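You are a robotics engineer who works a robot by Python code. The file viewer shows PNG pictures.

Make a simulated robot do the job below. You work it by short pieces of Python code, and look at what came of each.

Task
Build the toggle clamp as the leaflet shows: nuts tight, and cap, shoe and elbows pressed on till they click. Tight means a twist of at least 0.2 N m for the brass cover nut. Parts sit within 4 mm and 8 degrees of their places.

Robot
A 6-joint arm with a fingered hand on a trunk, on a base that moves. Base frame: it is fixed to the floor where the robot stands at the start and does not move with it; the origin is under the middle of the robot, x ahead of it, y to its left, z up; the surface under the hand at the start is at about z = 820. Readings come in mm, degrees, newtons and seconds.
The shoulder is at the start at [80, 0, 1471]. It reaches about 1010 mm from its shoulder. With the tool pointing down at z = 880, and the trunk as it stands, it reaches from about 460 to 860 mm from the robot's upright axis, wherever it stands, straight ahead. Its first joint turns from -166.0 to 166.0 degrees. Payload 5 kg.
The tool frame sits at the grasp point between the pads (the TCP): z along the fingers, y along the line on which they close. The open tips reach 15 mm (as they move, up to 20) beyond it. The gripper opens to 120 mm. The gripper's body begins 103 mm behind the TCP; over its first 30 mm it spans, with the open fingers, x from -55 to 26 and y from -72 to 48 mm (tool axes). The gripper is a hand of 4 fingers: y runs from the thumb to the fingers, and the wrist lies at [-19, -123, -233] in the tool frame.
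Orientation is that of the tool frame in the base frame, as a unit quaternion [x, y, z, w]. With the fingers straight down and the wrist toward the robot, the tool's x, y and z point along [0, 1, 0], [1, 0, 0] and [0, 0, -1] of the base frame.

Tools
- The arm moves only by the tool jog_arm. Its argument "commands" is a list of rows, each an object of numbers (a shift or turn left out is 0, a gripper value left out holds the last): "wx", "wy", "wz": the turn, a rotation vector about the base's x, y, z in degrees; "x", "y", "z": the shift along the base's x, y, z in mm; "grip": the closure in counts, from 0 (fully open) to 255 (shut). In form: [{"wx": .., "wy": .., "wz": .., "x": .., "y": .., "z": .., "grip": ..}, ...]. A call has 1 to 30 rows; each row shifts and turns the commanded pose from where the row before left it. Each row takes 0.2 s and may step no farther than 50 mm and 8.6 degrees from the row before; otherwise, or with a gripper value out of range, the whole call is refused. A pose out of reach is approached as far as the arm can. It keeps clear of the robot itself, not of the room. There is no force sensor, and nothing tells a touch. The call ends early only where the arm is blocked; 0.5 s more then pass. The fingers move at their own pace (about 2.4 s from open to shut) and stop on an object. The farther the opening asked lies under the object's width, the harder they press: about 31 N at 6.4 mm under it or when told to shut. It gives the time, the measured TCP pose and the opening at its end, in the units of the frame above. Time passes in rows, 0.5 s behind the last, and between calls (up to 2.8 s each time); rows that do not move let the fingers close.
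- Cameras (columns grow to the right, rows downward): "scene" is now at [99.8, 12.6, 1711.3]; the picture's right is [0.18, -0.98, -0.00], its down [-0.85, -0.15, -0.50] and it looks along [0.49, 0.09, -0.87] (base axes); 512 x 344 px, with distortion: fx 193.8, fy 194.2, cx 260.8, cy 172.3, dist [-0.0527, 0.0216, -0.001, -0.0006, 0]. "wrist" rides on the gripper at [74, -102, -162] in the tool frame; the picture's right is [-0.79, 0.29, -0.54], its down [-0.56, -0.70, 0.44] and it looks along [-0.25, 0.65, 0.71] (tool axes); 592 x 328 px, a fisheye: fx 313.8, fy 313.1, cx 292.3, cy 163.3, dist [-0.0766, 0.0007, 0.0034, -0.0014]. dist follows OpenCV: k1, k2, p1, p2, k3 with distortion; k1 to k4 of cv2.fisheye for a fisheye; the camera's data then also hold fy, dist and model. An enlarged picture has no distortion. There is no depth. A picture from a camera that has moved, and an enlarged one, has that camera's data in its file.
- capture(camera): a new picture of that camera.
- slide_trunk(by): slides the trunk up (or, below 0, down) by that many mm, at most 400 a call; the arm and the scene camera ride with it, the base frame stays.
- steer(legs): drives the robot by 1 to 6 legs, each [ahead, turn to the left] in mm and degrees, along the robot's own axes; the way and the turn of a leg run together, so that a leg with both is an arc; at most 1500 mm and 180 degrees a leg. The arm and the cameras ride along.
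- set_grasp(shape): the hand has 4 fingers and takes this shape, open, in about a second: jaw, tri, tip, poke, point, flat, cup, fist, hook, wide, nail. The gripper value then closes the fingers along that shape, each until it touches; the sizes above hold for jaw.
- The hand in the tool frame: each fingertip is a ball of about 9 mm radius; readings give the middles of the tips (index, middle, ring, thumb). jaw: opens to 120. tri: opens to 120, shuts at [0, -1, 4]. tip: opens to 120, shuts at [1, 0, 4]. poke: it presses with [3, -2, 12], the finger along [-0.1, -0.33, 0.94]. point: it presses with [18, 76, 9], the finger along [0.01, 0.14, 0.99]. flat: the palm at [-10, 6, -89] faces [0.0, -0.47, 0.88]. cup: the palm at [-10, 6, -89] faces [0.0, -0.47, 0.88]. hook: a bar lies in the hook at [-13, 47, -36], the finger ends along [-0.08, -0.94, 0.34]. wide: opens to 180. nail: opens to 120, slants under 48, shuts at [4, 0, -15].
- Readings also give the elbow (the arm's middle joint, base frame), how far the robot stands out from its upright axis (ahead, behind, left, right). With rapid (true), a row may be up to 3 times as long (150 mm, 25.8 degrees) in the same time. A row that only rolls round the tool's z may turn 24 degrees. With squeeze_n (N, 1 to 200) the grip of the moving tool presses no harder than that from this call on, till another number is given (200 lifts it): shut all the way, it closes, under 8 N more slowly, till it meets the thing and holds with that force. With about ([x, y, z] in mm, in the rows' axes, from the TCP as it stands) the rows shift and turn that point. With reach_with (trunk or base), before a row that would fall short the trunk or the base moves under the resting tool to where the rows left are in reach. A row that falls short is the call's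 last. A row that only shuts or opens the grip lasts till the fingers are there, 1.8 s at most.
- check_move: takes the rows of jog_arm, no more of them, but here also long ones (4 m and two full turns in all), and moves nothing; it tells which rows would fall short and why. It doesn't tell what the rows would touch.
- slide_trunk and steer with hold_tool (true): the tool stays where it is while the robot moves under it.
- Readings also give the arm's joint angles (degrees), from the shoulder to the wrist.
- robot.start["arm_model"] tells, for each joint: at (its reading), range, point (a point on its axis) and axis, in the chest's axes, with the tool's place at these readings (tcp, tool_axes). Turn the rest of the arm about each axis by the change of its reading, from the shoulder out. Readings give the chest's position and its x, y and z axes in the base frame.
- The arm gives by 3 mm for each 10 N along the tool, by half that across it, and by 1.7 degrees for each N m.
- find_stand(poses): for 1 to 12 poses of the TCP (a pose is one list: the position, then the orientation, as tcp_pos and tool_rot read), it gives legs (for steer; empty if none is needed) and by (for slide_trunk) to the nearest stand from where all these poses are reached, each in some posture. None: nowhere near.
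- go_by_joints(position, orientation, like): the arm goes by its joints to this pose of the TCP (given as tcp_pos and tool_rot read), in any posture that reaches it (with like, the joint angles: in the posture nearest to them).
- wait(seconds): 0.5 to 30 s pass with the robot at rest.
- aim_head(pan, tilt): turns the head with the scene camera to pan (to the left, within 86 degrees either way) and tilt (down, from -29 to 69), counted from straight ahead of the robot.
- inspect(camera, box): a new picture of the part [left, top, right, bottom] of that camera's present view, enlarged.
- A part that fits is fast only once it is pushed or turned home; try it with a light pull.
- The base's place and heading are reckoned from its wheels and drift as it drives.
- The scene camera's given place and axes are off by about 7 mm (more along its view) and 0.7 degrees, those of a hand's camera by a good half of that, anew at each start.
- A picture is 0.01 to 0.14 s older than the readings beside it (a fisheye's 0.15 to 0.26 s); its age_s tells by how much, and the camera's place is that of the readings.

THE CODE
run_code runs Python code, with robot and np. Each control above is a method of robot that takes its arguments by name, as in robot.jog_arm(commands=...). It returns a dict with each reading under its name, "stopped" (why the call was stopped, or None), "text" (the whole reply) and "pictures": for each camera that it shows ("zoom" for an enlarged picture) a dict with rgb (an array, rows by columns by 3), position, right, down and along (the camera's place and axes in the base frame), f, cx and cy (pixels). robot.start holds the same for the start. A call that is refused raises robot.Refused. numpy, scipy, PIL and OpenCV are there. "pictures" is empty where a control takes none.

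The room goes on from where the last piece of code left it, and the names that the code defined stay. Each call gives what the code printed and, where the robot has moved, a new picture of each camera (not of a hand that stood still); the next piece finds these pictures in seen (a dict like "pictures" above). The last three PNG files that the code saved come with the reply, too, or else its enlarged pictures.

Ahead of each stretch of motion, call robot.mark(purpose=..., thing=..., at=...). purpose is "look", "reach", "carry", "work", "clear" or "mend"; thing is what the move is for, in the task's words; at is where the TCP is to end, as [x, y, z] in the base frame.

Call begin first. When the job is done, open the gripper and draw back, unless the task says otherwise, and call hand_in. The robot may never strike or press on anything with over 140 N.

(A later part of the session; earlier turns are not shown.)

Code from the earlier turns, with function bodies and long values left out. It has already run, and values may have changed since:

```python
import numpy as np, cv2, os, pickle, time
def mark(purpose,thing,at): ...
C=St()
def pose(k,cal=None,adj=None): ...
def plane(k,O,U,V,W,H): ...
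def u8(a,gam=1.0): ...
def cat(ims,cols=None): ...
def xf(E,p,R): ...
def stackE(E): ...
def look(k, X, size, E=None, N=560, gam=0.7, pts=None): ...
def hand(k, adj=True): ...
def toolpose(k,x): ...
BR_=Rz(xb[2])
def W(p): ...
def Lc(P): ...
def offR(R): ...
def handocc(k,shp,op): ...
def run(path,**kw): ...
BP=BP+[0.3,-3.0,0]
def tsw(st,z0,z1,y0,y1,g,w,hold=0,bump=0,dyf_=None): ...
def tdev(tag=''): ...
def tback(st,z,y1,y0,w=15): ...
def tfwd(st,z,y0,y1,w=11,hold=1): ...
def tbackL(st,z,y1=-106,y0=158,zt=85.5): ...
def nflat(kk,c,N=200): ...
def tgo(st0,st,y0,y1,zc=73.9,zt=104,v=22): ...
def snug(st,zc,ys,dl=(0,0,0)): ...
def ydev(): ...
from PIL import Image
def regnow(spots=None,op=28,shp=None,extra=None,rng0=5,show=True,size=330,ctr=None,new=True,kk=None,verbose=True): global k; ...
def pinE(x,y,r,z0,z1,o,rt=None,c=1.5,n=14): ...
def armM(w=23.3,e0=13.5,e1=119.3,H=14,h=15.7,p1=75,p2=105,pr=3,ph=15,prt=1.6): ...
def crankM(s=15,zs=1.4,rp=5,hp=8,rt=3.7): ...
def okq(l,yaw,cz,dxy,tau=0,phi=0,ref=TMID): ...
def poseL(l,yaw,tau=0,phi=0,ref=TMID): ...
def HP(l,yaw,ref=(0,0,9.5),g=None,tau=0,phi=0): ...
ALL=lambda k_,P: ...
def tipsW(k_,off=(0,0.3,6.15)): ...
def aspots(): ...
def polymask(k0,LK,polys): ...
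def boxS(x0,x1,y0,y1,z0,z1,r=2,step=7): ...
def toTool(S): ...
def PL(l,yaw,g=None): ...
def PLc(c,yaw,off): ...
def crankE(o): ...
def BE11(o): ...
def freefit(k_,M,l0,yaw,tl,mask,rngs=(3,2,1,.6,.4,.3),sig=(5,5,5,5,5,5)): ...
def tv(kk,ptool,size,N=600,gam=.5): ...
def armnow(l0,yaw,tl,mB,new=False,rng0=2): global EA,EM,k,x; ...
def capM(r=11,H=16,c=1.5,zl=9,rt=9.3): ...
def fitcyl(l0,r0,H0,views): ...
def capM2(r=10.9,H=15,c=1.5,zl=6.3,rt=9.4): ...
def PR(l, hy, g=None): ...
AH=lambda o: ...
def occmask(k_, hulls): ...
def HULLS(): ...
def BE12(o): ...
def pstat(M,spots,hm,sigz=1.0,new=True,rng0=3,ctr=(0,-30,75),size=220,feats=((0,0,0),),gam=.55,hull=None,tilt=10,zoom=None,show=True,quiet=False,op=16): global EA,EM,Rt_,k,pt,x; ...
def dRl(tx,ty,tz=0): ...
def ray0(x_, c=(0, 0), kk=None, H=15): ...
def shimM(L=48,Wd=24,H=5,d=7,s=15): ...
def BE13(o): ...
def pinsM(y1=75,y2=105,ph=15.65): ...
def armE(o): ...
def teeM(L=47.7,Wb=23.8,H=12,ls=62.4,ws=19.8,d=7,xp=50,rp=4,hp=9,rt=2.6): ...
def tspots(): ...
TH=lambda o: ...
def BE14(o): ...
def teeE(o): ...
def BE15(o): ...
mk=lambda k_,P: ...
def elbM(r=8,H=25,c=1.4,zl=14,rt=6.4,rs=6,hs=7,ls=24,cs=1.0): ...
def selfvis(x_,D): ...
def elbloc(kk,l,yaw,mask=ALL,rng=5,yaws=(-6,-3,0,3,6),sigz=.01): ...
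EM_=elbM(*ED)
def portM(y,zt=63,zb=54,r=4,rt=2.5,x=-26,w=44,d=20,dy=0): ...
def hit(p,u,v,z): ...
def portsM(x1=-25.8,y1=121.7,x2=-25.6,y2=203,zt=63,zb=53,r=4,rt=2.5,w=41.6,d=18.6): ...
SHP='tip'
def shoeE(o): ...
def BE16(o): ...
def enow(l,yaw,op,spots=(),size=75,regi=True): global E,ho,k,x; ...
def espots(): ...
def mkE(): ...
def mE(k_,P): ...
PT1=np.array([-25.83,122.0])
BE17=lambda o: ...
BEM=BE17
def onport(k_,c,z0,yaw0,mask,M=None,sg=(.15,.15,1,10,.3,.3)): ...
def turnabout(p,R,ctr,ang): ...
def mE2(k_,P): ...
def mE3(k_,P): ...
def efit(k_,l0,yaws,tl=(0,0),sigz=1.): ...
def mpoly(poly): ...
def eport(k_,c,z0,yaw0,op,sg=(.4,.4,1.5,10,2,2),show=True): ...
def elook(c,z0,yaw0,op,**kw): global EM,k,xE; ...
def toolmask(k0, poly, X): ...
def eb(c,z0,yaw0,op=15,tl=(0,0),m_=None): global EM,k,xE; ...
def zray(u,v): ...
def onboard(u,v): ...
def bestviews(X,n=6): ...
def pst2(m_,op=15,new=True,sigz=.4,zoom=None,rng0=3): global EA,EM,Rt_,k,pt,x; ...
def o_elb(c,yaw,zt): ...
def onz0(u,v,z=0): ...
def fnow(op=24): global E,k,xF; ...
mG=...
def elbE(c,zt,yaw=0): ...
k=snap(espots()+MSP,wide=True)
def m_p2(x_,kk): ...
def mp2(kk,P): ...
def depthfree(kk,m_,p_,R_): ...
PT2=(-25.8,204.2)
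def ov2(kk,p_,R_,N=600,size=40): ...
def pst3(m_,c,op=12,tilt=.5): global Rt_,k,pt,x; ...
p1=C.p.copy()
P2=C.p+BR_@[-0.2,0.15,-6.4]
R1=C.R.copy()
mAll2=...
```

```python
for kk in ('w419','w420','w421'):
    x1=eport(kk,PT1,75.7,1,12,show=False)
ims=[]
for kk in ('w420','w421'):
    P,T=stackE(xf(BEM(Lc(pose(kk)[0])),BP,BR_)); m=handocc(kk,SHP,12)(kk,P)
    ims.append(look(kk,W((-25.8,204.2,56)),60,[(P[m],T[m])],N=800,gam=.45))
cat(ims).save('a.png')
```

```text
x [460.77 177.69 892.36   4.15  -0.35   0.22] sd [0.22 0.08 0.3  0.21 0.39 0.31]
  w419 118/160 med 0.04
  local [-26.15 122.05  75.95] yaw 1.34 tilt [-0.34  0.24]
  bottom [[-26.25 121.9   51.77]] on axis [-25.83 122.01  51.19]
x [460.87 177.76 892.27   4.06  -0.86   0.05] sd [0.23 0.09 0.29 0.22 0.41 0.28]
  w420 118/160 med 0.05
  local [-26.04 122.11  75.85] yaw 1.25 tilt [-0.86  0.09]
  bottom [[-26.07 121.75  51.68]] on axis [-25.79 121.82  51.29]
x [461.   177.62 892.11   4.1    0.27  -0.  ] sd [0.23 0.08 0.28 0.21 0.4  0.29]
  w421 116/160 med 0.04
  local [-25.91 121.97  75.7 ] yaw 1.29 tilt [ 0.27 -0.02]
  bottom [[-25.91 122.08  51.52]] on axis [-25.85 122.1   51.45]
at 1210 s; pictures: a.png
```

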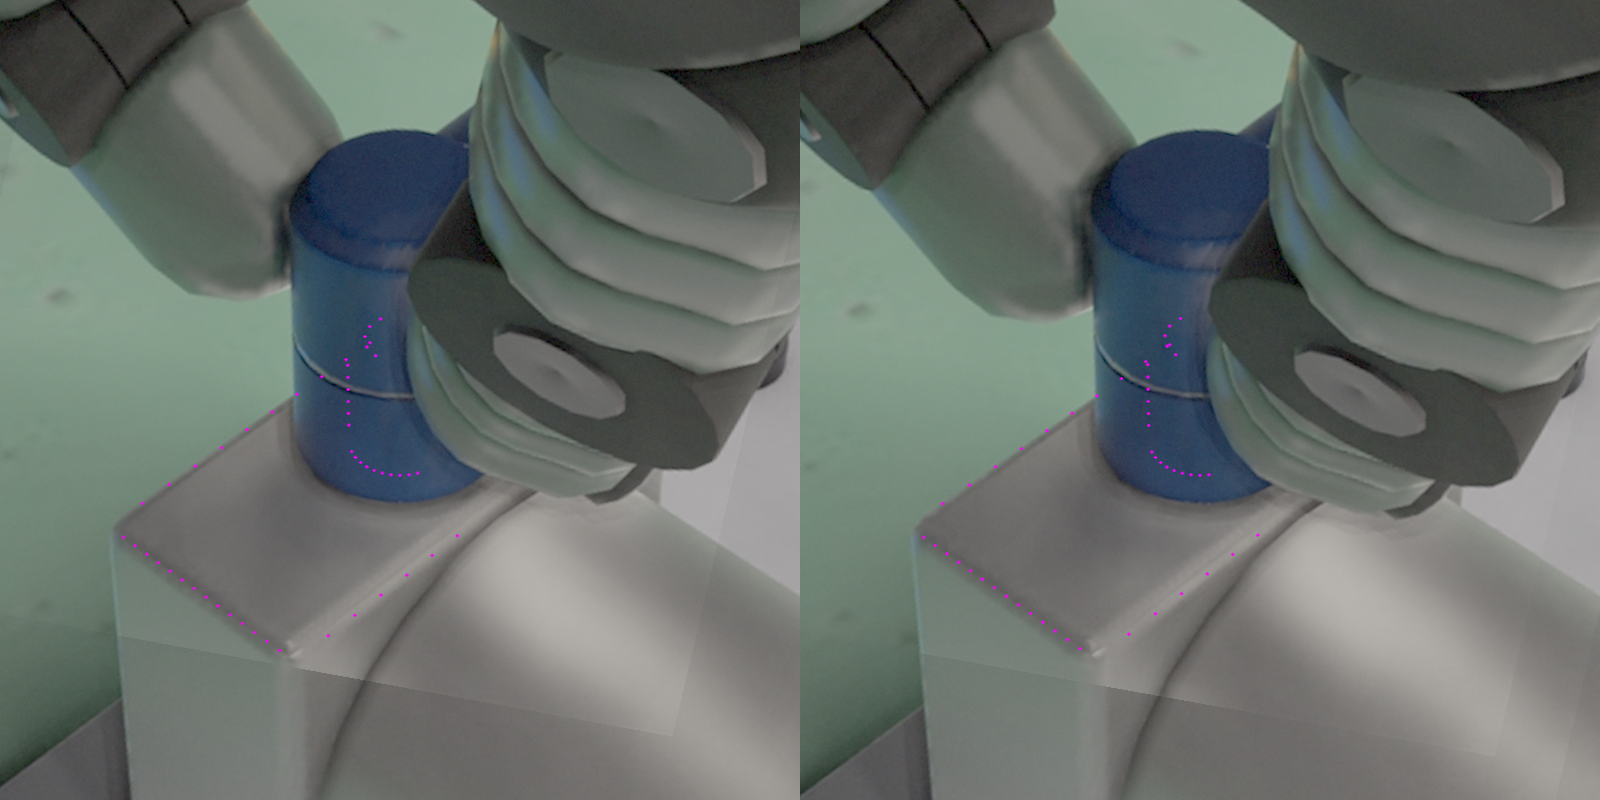

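```python
def flat(kk,c,z,size=50,N=500,gam=.45):
    res=size/N; O=W((c[0]+size/2,c[1]+size/2,z)); im,_=plane(kk,O,BR_@[0,-res,0],BR_@[-res,0,0],N,N); return u8(im,gam)
def ring(im,c,r,size=50,N=500,ctr=None,col=(255,0,255)):
    ctr=ctr or c; res=size/N
    for a in np.radians(np.arange(120,330,10)):
        u=(ctr[1]+size/2-(c[1]+r*np.sin(a)))/res; v=(ctr[0]+size/2-(c[0]+r*np.cos(a)))/res; cv2.circle(im,(int(u*16),int(v*16)),14,col,-1,cv2.LINE_AA,4)
    return im
c2=(PT2[0]-6,PT2[1]); c1=(PT1[0]-6,PT1[1])
def fl(kk,c,cc,z=51.89):
    im=flat(kk,cc,z).copy(); ring(im,c,3.9,ctr=cc,col=(0,255,255)); return ring(im,c,7.9,ctr=cc)
A=cat([fl(kk,PT2,c2) for kk in ('w418','w419','w420','w421')]); B=cat([fl(kk,PT1,c1) for kk in ('w385','w396','w410','w421')])
Image.fromarray(np.vstack([np.array(A),np.array(B)])).save('a.png')
```

```text
at 1210 s; pictures: a.png
```

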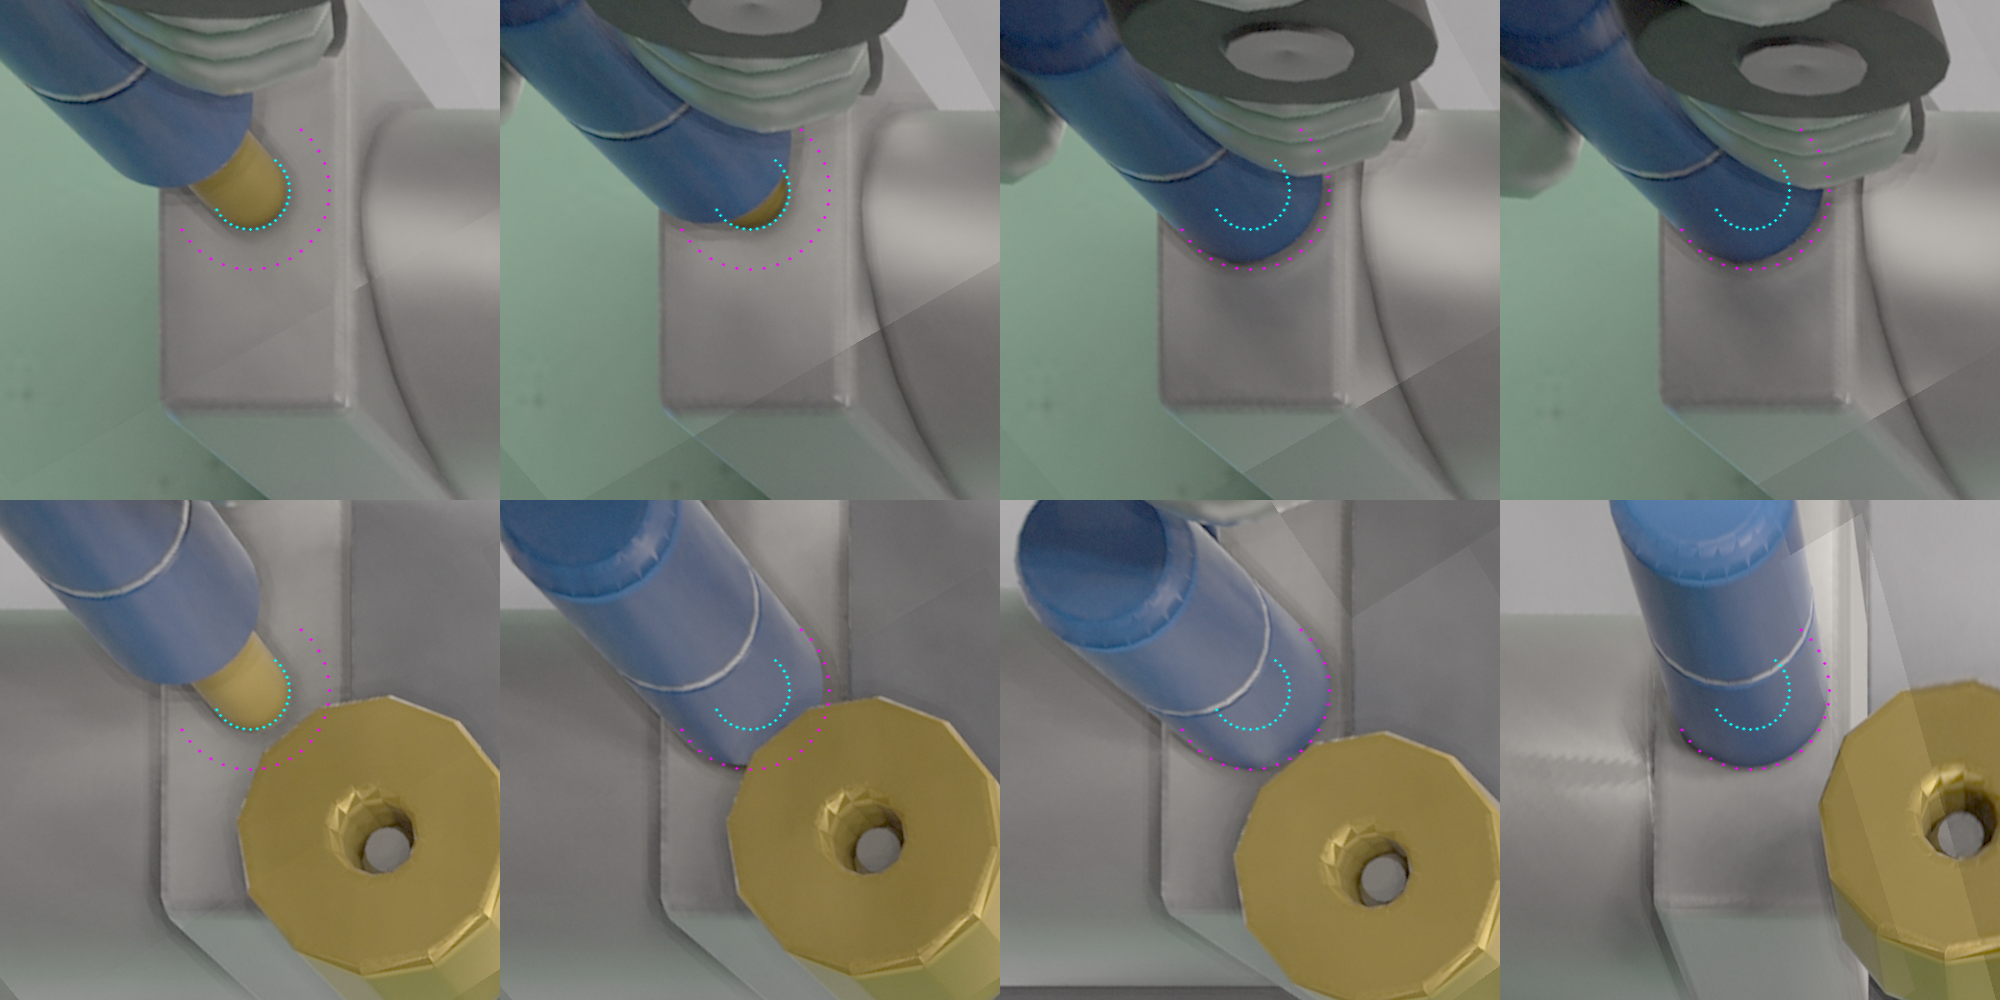

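```python
mark('work','check far blue elbow with a light pull',P2+[0,0,1.7])
run([(P2+BR_@[-.08*d,0,-d],R1,255) for d in (5.5,3.5,1.8,.5,-.7,-1.7,-1.7,-1.7,-1.7)])
eb(PT2,76.6,0,m_=mAll2); print(hand(k)[0]-C.p-offR(C.R))
```

```text
t 1212.1 tcp [456.2, 257.5, 895.9] yaw 94.7 dev [-0.7 -1.6 -0.6] [-0.22  1.01  0.21] open 12.2 elb [185.7, 6.0, 897.5] q [ -26   -2  139   32 -104  -57] stop None
view w422
x [-0.05 -0.47  0.62  0.43 -0.01  0.05] sd [0.16 0.23 0.28 0.07 0.08 0.04]
  w422 181/1344 med 0.07
x [457.02 259.8  893.87   3.22  -2.05  -2.16] sd [0.23 0.26 0.3  0.85 0.45 0.28]
  w422 71/160 med 0.07
  local [-25.86 204.24  77.46] yaw 0.41 tilt [-2.15 -2.06]
  bottom [[-24.99 203.34  53.31]] on axis [-24.99 203.34  53.31] ring [-25.39 203.77  77.46]
tips rel [[-1.3, 15.0, -6.0], [1.0, -15.0, -6.4]] hand z [-26.37 204.14  81.56] [3.3, 14.2, 4.3] [1.7, -15.8, 3.4]
[3.39 0.52 1.07]
at 1212 s; pictures: scene, wrist, a.png
```

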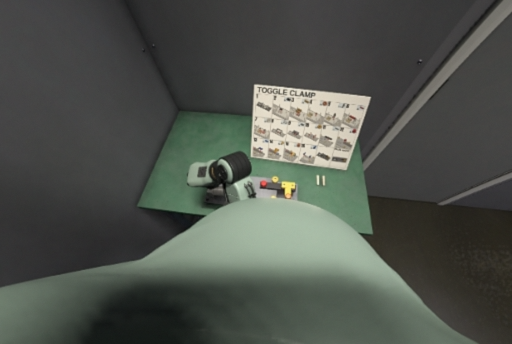

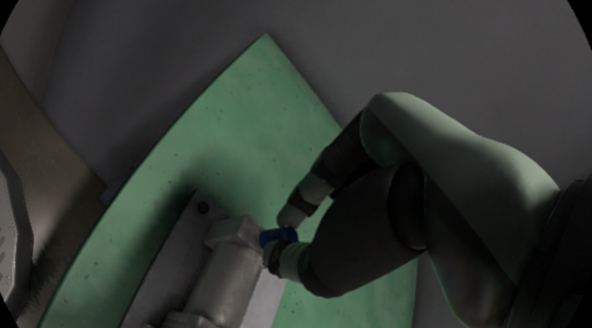

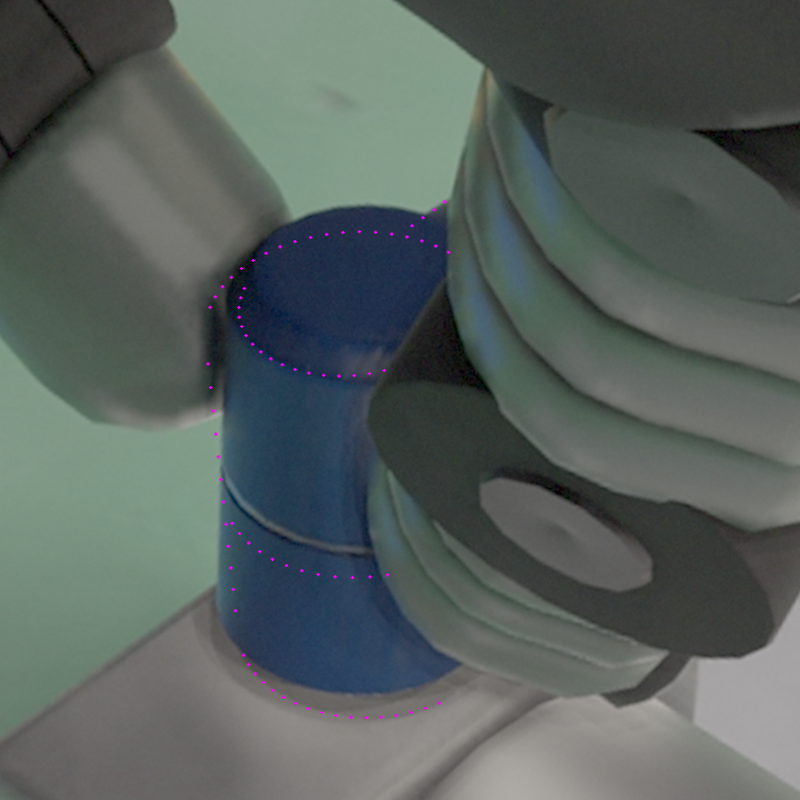

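```python
x_,E_=freefit(k,EM_,(*PT2,79.4),0,(0,0),mAll2,rngs=(1.2,.8,.5,.3,.25),sig=(.4,.4,1.5,10,1,1))
pt,Rt_=toolpose(k,x_); print(pt)
P0=C.p.copy()
mark('mend','lift far blue elbow clear of port 2 after the pull freed it',P0+[0,0,15])
run([(P0+BR_@[-.5,0,d],R1,255) for d in (2,5,8.5,12,14.3,15,15,15,15)])
pst3(mAll2,PT2,tilt=2)
```

```text
x [457.76 259.25 895.77  -0.75   0.43   1.52] sd [0.22 0.25 0.28 1.47 0.37 0.29]
  w422 72/160 med 0.06
  local [-25.15 203.66  79.36] yaw -3.57 tilt [0.5  1.49]
[-0.56 -0.64  2.41]
t 1214.0 tcp [455.9, 258.2, 911.5] yaw 94.7 dev [-0.5 -0.9 -0. ] [-0.22  1.01  0.21] open 13.2 elb [194.6, 11.9, 899.7] q [ -26   -1  140   33 -106  -56] stop None
view w423
x [-0.18  0.54  0.68  0.15  0.12  0.  ] sd [0.19 0.18 0.19 0.04 0.07 0.03]
  w423 242/1344 med 0.08
x [457.1  259.47 910.09   3.51   0.12  -0.31] sd [0.06 0.08 0.01 0.96 0.34 0.23]
  w423 74/160 med 0.03
  tool [-1.29 -0.36  2.65] local [-25.8  203.91  93.68] yaw 0.69 tilt [ 0.12 -0.31]
top,bottom [[-25.8, 203.91, 93.68], [-25.66, 203.95, 69.5]] change [-0.73  0.28  0.23] hand-cmd [2.49 0.4  0.39] ray [-25.61 204.    69.43] [3.3, 14.2, 4.3] [-0.3, -14.2, 3.4]
at 1214 s; pictures: scene, wrist, a.png
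```

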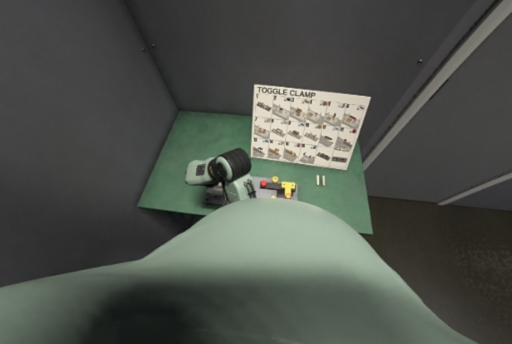

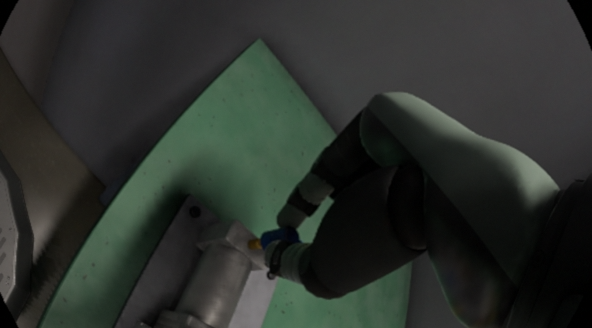

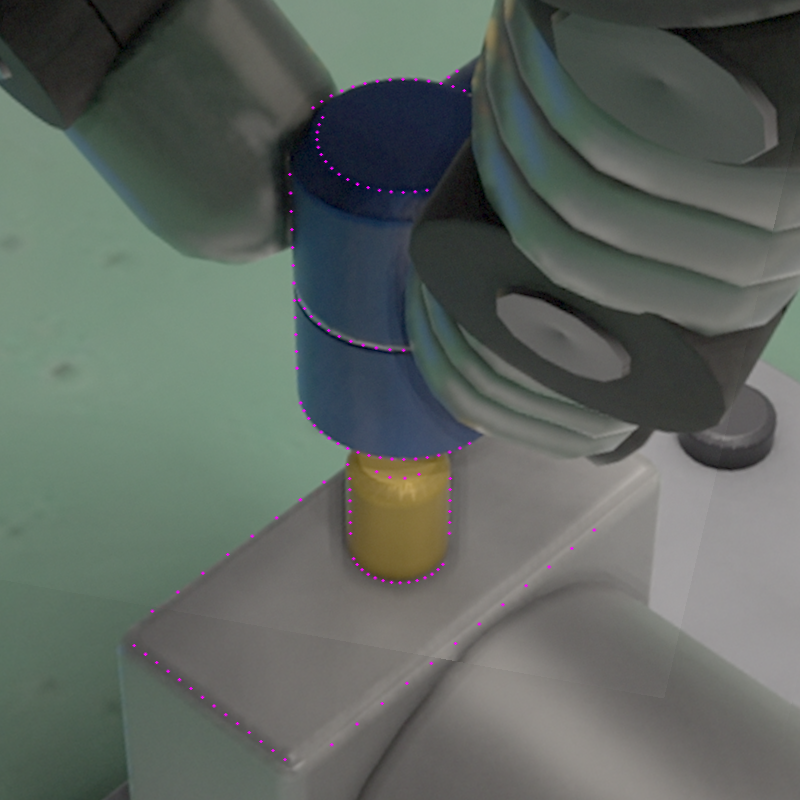

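```python
p=C.p+BR_@[0,0.2,-6.2]
mark('carry','far blue elbow back onto cylinder port 2',p-[0,0,11])
run([(p+[0,0,d],R1,255) for d in (4.8,2.6,.8,0,0,0,0)])
pst3(mAll2,PT2)
```

```text
t 1215.5 tcp [454.4, 258.4, 905.4] yaw 94.7 dev [-2.  -0.9  0.1] [-0.22  1.01  0.21] open 13.2 elb [188.1, 11.3, 899.0] q [ -26   -2  140   32 -105  -56] stop None
view w424
x [-0.19 -0.6   0.56  0.33 -0.03  0.1 ] sd [0.17 0.22 0.27 0.06 0.07 0.04]
  w424 205/1344 med 0.07
x [456.88 259.69 904.68   4.36  -0.47  -0.77] sd [0.06 0.08 0.01 0.78 0.32 0.23]
  w424 73/160 med 0.03
  tool [-1.52 -0.16  2.71] local [-26.   204.14  88.27] yaw 1.55 tilt [-0.47 -0.77]
top,bottom [[-26.0, 204.14, 88.27], [-25.69, 203.93, 64.1]] change [-0.23  0.2   0.06] hand-cmd [2.05 0.19 1.17] ray [-25.61 204.    63.99] [3.3, 14.2, 4.3] [-0.3, -14.2, 3.4]
at 1216 s; pictures: scene, wrist, a.png
```

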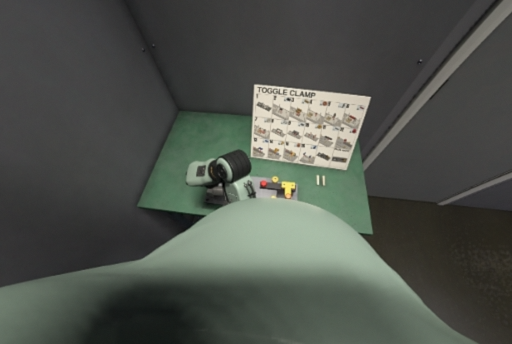

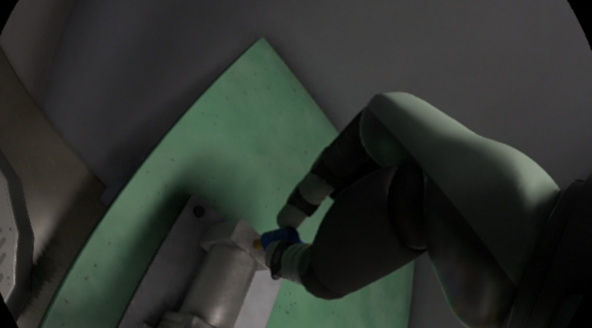

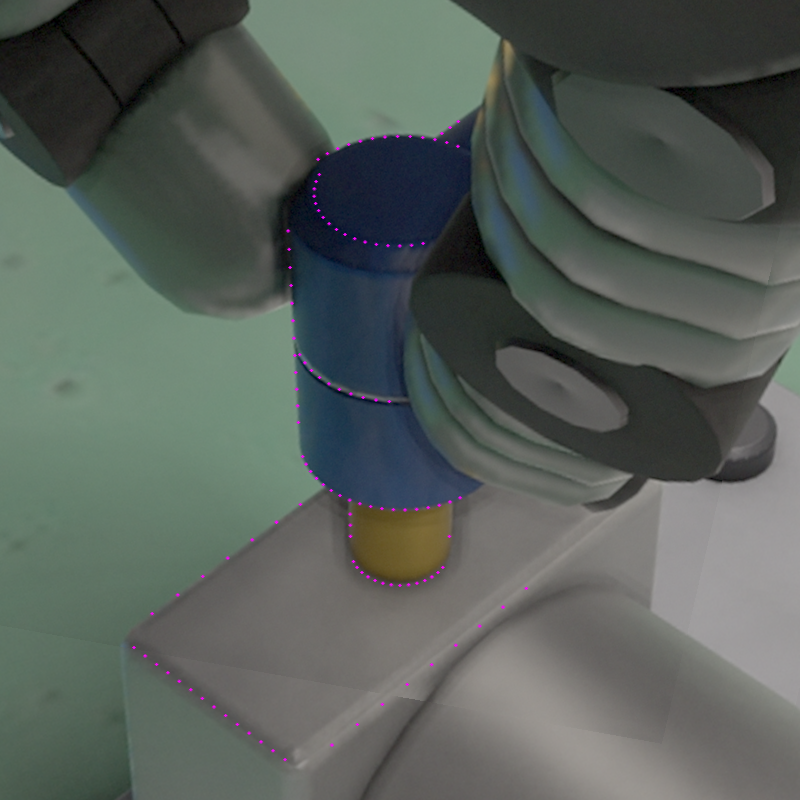

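```python
p1=C.p+BR_@[-0.15,0.2,0]
run([(p1-[0,0,d],R1,255) for d in (0.8,1.8,3,4.4,5.8,6.6,6.6)])
run([(C.p,R1,255)]*5,squeeze_n=18)
pst3(mAll2,PT2,tilt=1.5)
```

```text
t 1217.0 tcp [454.6, 259.8, 898.4] yaw 94.7 dev [-1.6  0.3 -0.3] [-0.22  1.01  0.21] open 13.1 elb [186.1, 7.8, 902.1] q [ -26   -2  139   32 -104  -57] stop None
t 1218.1 tcp [454.8, 259.8, 898.6] yaw 94.7 dev [-1.4  0.3 -0.1] [-0.21  0.67  0.2 ] open 11.3 elb [186.1, 7.8, 902.1] q [ -26   -2  139   32 -104  -57] stop None
view w425
x [-0.16 -1.37  0.18  0.41  0.03  0.  ] sd [0.17 0.22 0.28 0.07 0.08 0.04]
  w425 180/1344 med 0.07
x [456.25 260.1  897.53   8.69  -1.26  -0.69] sd [0.06 0.08 0.01 0.66 0.37 0.24]
  w425 74/160 med 0.04
  tool [-0.51 -0.5   2.39] local [-26.62 204.58  81.12] yaw 5.87 tilt [-1.26 -0.69]
top,bottom [[-26.62, 204.58, 81.12], [-26.35, 204.03, 56.95]] change [ 1.01 -0.33 -0.32] hand-cmd [2.63 0.82 0.61] ray [-25.97 204.39  56.45] [4.8, 13.0, 4.8] [0.4, -15.0, 3.5]
at 1218 s; pictures: scene, wrist, a.png
```

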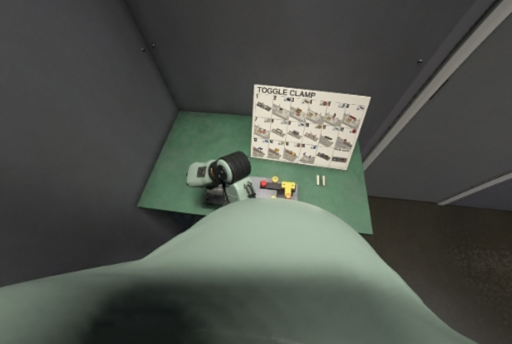

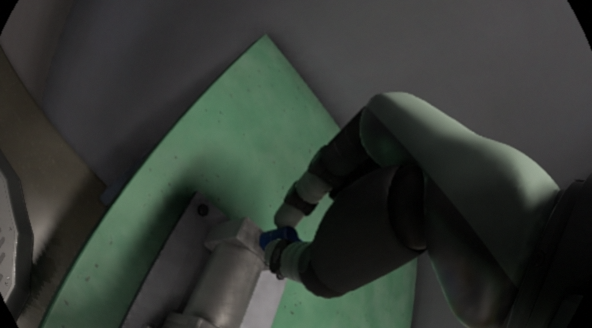

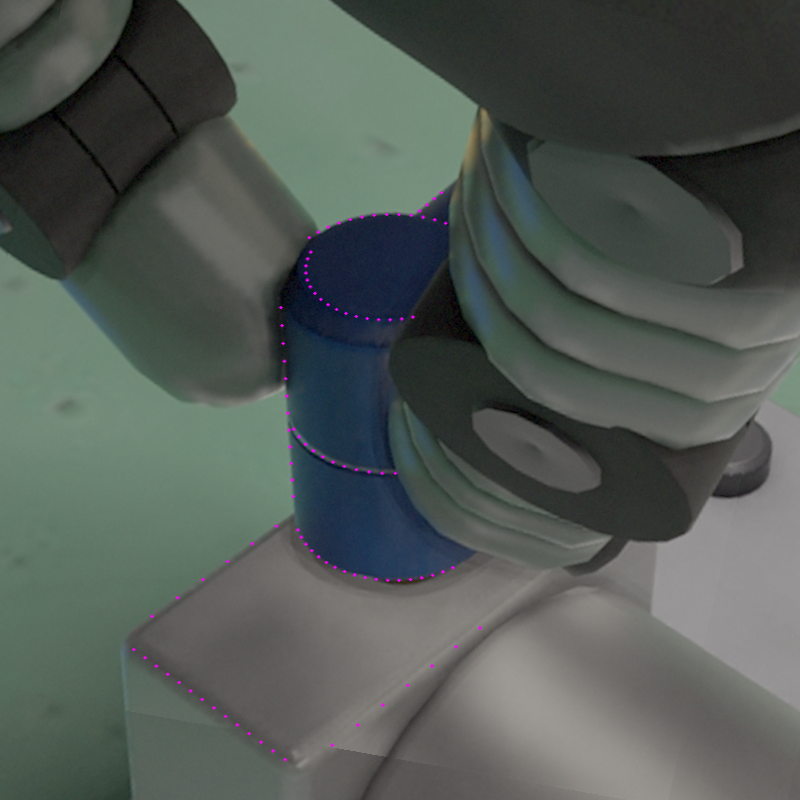

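```python
P0=C.p+BR_@[0.45,-0.15,0]
rows=[]
for s in (.25,.55,.85,1,1,1,1):
    p_,R_=turnabout(P0,R1,PT2,-5.7*s); rows.append((p_-[0,0,1.5*s],R_,255))
run(rows)
pst3(mAll2,PT2,tilt=1.5)
```

```text
t 1219.6 tcp [455.8, 258.9, 896.6] yaw 88.9 dev [-0.9 -0.7 -0.6] [-0.11  0.97  0.12] open 10.9 elb [175.7, 3.7, 897.7] q [ -28   -4  140   28 -101  -52] stop None
view w426
x [-0.17 -0.41  1.15  0.13  0.13  0.04] sd [0.16 0.22 0.25 0.06 0.07 0.04]
  w426 199/1344 med 0.10
x [455.74 259.96 895.29  -0.8   -1.44  -0.65] sd [0.06 0.09 0.01 0.84 0.39 0.27]
  w426 78/160 med 0.06
  tool [ 0.26 -0.24  2.2 ] local [-27.13 204.47  78.88] yaw -3.61 tilt [-1.44 -0.65]
top,bottom [[-27.13, 204.47, 78.88], [-26.89, 203.85, 54.71]] change [ 0.77  0.26 -0.19] hand-cmd [ 2.47  0.27 -0.11] ray [-26.03 204.5   53.66] [4.8, 13.0, 4.8] [1.5, -13.5, 3.2]
at 1220 s; pictures: scene, wrist, a.png
```

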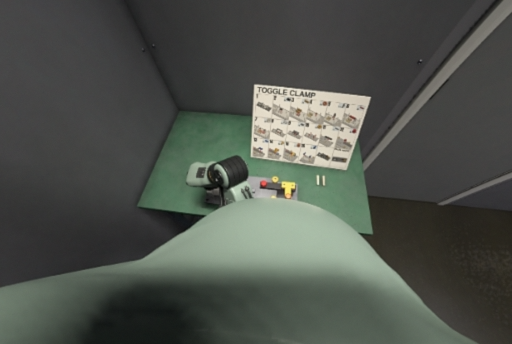

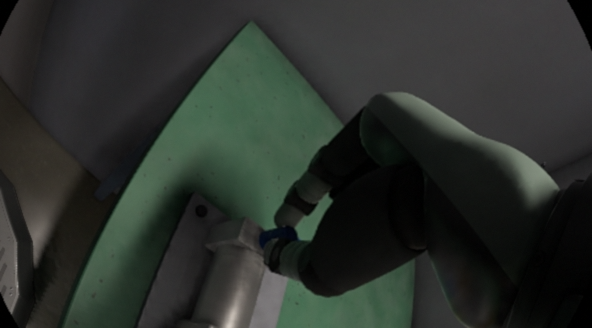

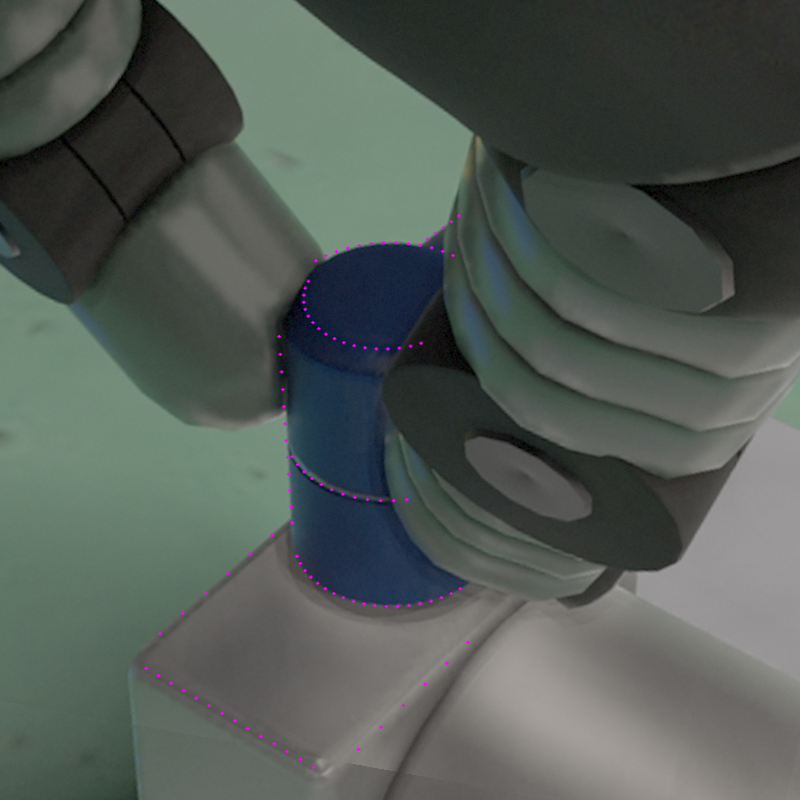

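```python
mH=toolmask(k,[(275,335),(320,255),(400,225),(441,215),(441,285),(378,370),(380,480),(410,540),(455,585),(440,625),(290,610),(275,520)],None)
for yw in (-4,0):
  for tl in [(0,0),(1,-.5)]:
    x_,E_=freefit(k,EM_,(*PT2,77.9),yw,tl,mH,rngs=(.6,.4,.3,.25),sig=(.3,.3,1.5,10,.7,.7))
P,T=stackE(E_); m=mH(k,P)
cat([look(k,W((PT2[0]+4,PT2[1],74)),30,[(P[m],T[m])],N=800,gam=.4),look(k,W((PT2[0]+4,PT2[1],74)),30,None,N=800,gam=.4)]).save('a.png')
```

```text
x [456.69 260.09 894.42  -3.67   0.17   0.24] sd [0.2  0.19 0.24 1.37 0.38 0.27]
  w426 66/160 med 0.06
  local [-26.17 204.55  78.01] yaw -6.48 tilt [0.19 0.23]
x [456.66 260.01 894.35   1.54   0.76  -0.13] sd [0.2  0.19 0.24 0.76 0.38 0.27]
  w426 69/160 med 0.06
  local [-26.21 204.47  77.94] yaw -1.27 tilt [ 0.76 -0.17]
x [456.69 260.07 894.44   1.52   0.19   0.25] sd [0.2  0.19 0.24 0.76 0.38 0.27]
  w426 67/160 med 0.05
  local [-26.18 204.53  78.03] yaw -1.29 tilt [0.2  0.24]
x [456.66 260.01 894.35   1.57   0.77  -0.13] sd [0.2  0.19 0.24 0.76 0.38 0.27]
  w426 69/160 med 0.06
  local [-26.21 204.47  77.94] yaw -1.24 tilt [ 0.76 -0.17]
at 1220 s; pictures: a.png
```

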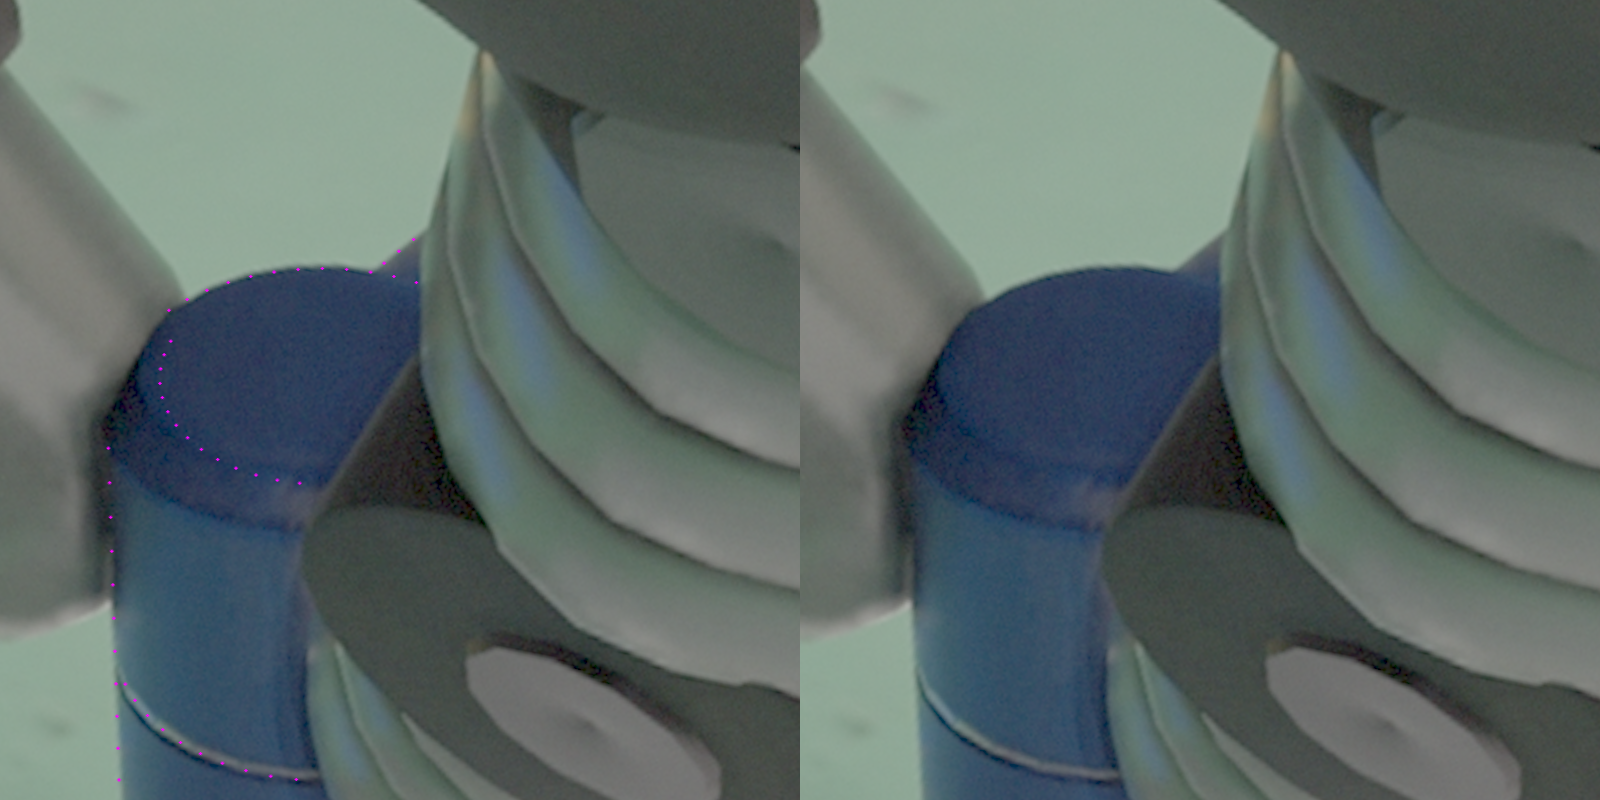

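```python
R1=C.R.copy(); P2=C.p+BR_@[0.25,-0.2,-1.4]; print(BR_.T@R1[:,2])
def pp(d): return (P2+BR_@[.08*d,.03*d,-d],R1,255)
mark('work','press far blue elbow home on port 2',P2-[0,0,1])
run([pp(d) for d in (-.6,.4,1.6,3,4.2,4.6,4.6,4.6,4.6)])
eb(PT2,76.3,-1,m_=mH); print(hand(k)[0]-C.p-offR(C.R))
```

```text
[ 0.3   0.03 -0.95]
t 1221.5 tcp [456.3, 258.9, 894.5] yaw 88.9 dev [-1.  -0.7  3.3] [0.   0.72 0.13] open 11.1 elb [171.2, 2.1, 900.2] q [ -28   -4  140   28 -100  -53] stop None
view w427
x [ 0.23 -0.45  1.02  0.12  0.17  0.08] sd [0.16 0.22 0.24 0.06 0.07 0.04]
  w427 189/1344 med 0.08
x [456.57 260.21 892.68  -0.49  -0.6   -1.04] sd [0.25 0.25 0.29 1.06 0.5  0.3 ]
  w427 60/160 med 0.06
  local [-26.29 204.68  76.27] yaw -3.30 tilt [-0.65 -1.01]
  bottom [[-25.87 204.4   52.09]] on axis [-25.92 204.36  52.16] ring [-26.06 204.54  76.26]
tips rel [[-1.8, 13.6, -8.6], [-1.8, -14.3, -8.2]] hand z [-27.49 204.23  78.78] [4.8, 13.0, 4.8] [2.5, -14.7, 3.5]
[ 1.87 -0.11  3.59]
at 1222 s; pictures: scene, wrist, a.png
```

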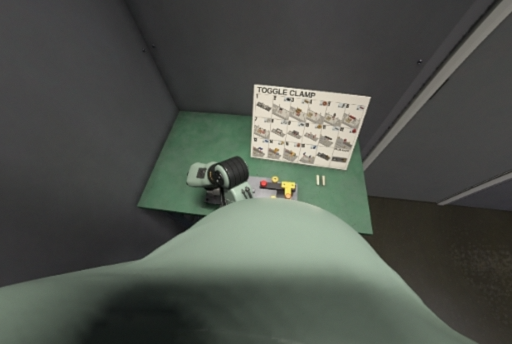

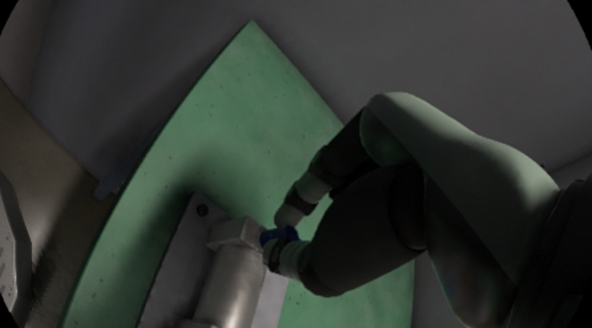

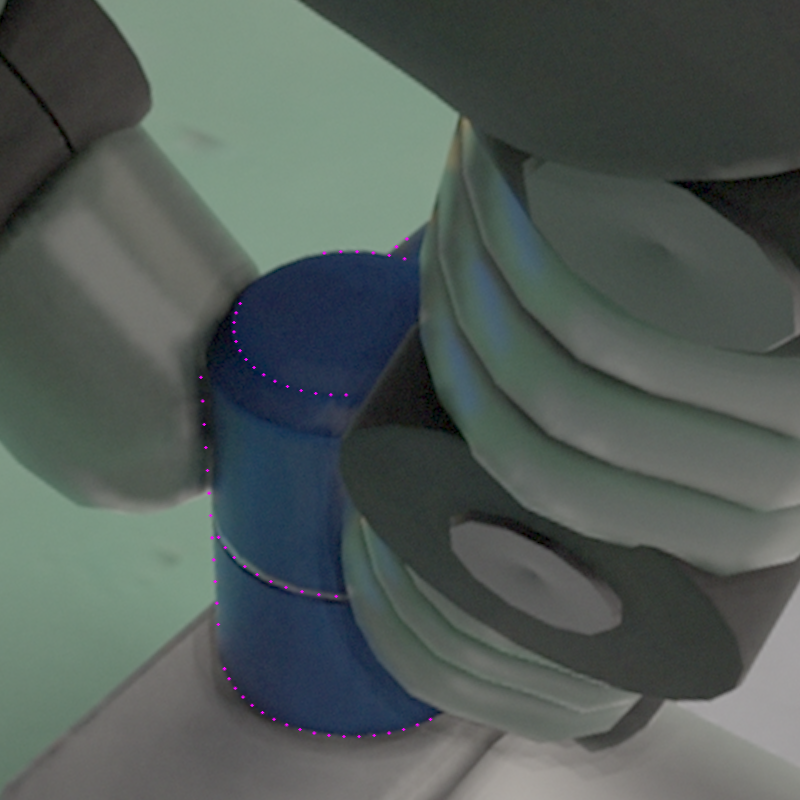

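```python
def fl2(kk,c,size=32,N=640):
    cc=(c[0]-8,c[1]-1); im=flat(kk,cc,51.89,size,N).copy(); ring(im,c,3.9,size,N,ctr=cc,col=(0,255,255)); ring(im,c,7.9,size,N,ctr=cc)
    for P_ in [(c[0]-21.2,c[1]+8.8),(c[0]-21.2,c[1]-9.5)]:
        res=size/N; cv2.drawMarker(im,(int((cc[1]+size/2-P_[1])/res),int((cc[0]+size/2-P_[0])/res)),(255,255,0),cv2.MARKER_CROSS,13,1)
    return im
cat([fl2(kk,PT2) for kk in ('w424','w421','w427')]).save('a.png')
```

```text
at 1222 s; pictures: a.png
```

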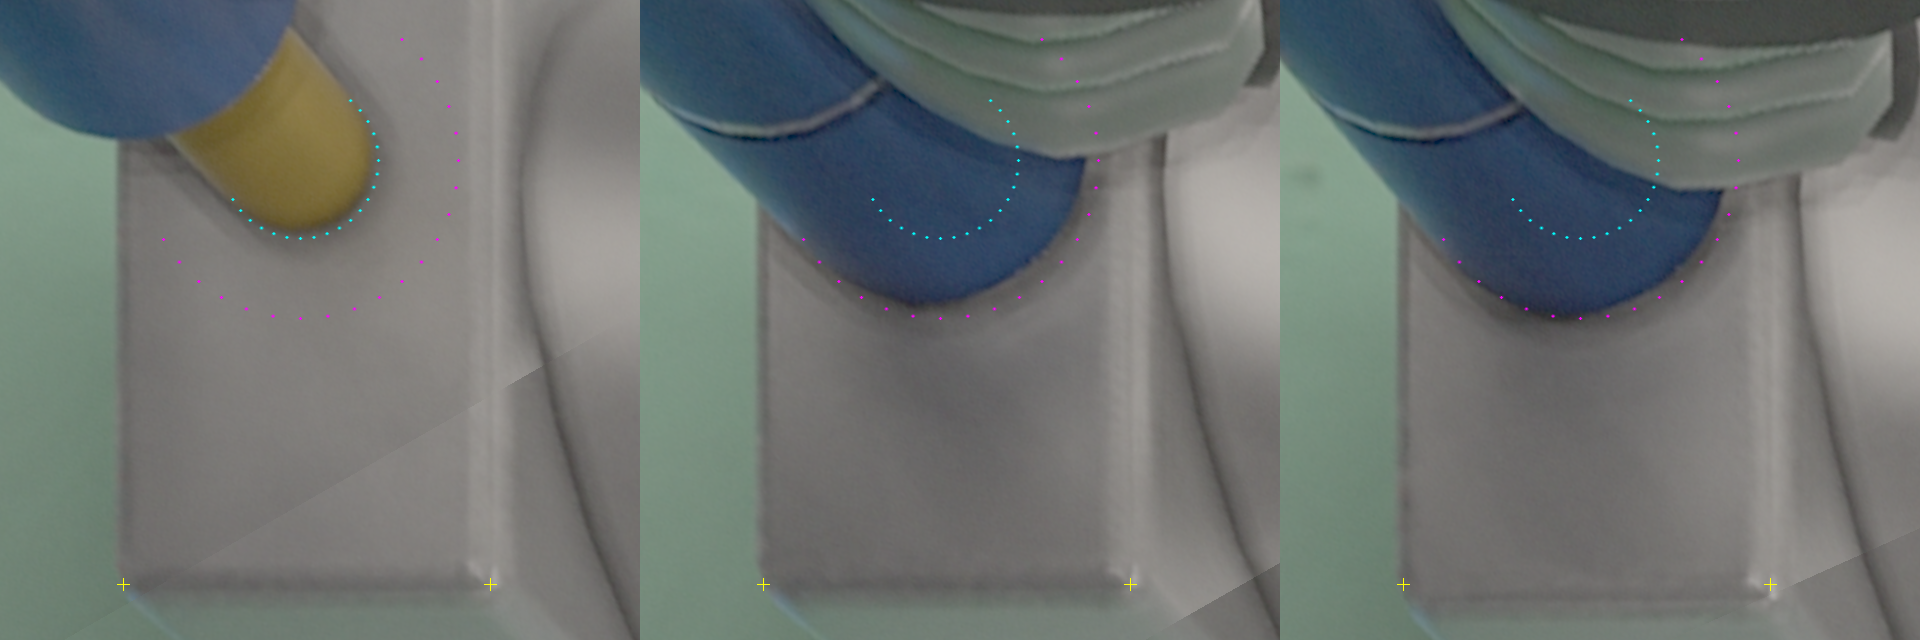

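```python
run([pp(d) for d in (6,7.6,9.2,10.6,11.2,11.2,11.2,11.2)])
eb(PT2,76.2,-2,m_=mH); print(hand(k)[0]-C.p-offR(C.R))
cat([fl2(kk,PT2) for kk in ('w421','w427',k)]).save('b.png')
```

```text
t 1223.2 tcp [455.5, 258.8, 893.6] yaw 88.8 dev [-2.3 -1.   9. ] [0.13 0.61 0.03] open 11.4 elb [169.4, -0.0, 898.7] q [-28  -5 140  28 -99 -53] stop None
view w428
x [-0.16 -0.13  0.28  0.19  0.11  0.09] sd [0.15 0.23 0.26 0.07 0.07 0.04]
  w428 187/1344 med 0.08
x [456.81 260.1  892.54   0.81   0.41  -1.19] sd [ 0.29  0.26  0.33 10.    0.46  0.3 ]
  w428 49/160 med 0.05
  local [-26.05 204.56  76.13] yaw -2.00 tilt [ 0.35 -1.21]
  bottom [[-25.54 204.71  51.95]] on axis [-25.95 204.39  52.43] ring [-26.   204.47  76.37]
tips rel [[-1.3, 13.0, -9.9], [-0.5, -13.5, -8.3]] hand z [-28.29 203.98  77.2 ] [3.3, 12.6, 5.1] [-0.1, -13.6, 2.8]
[ 0.58 -0.6   8.61]
at 1223 s; pictures: scene, wrist, a.png, b.png
```

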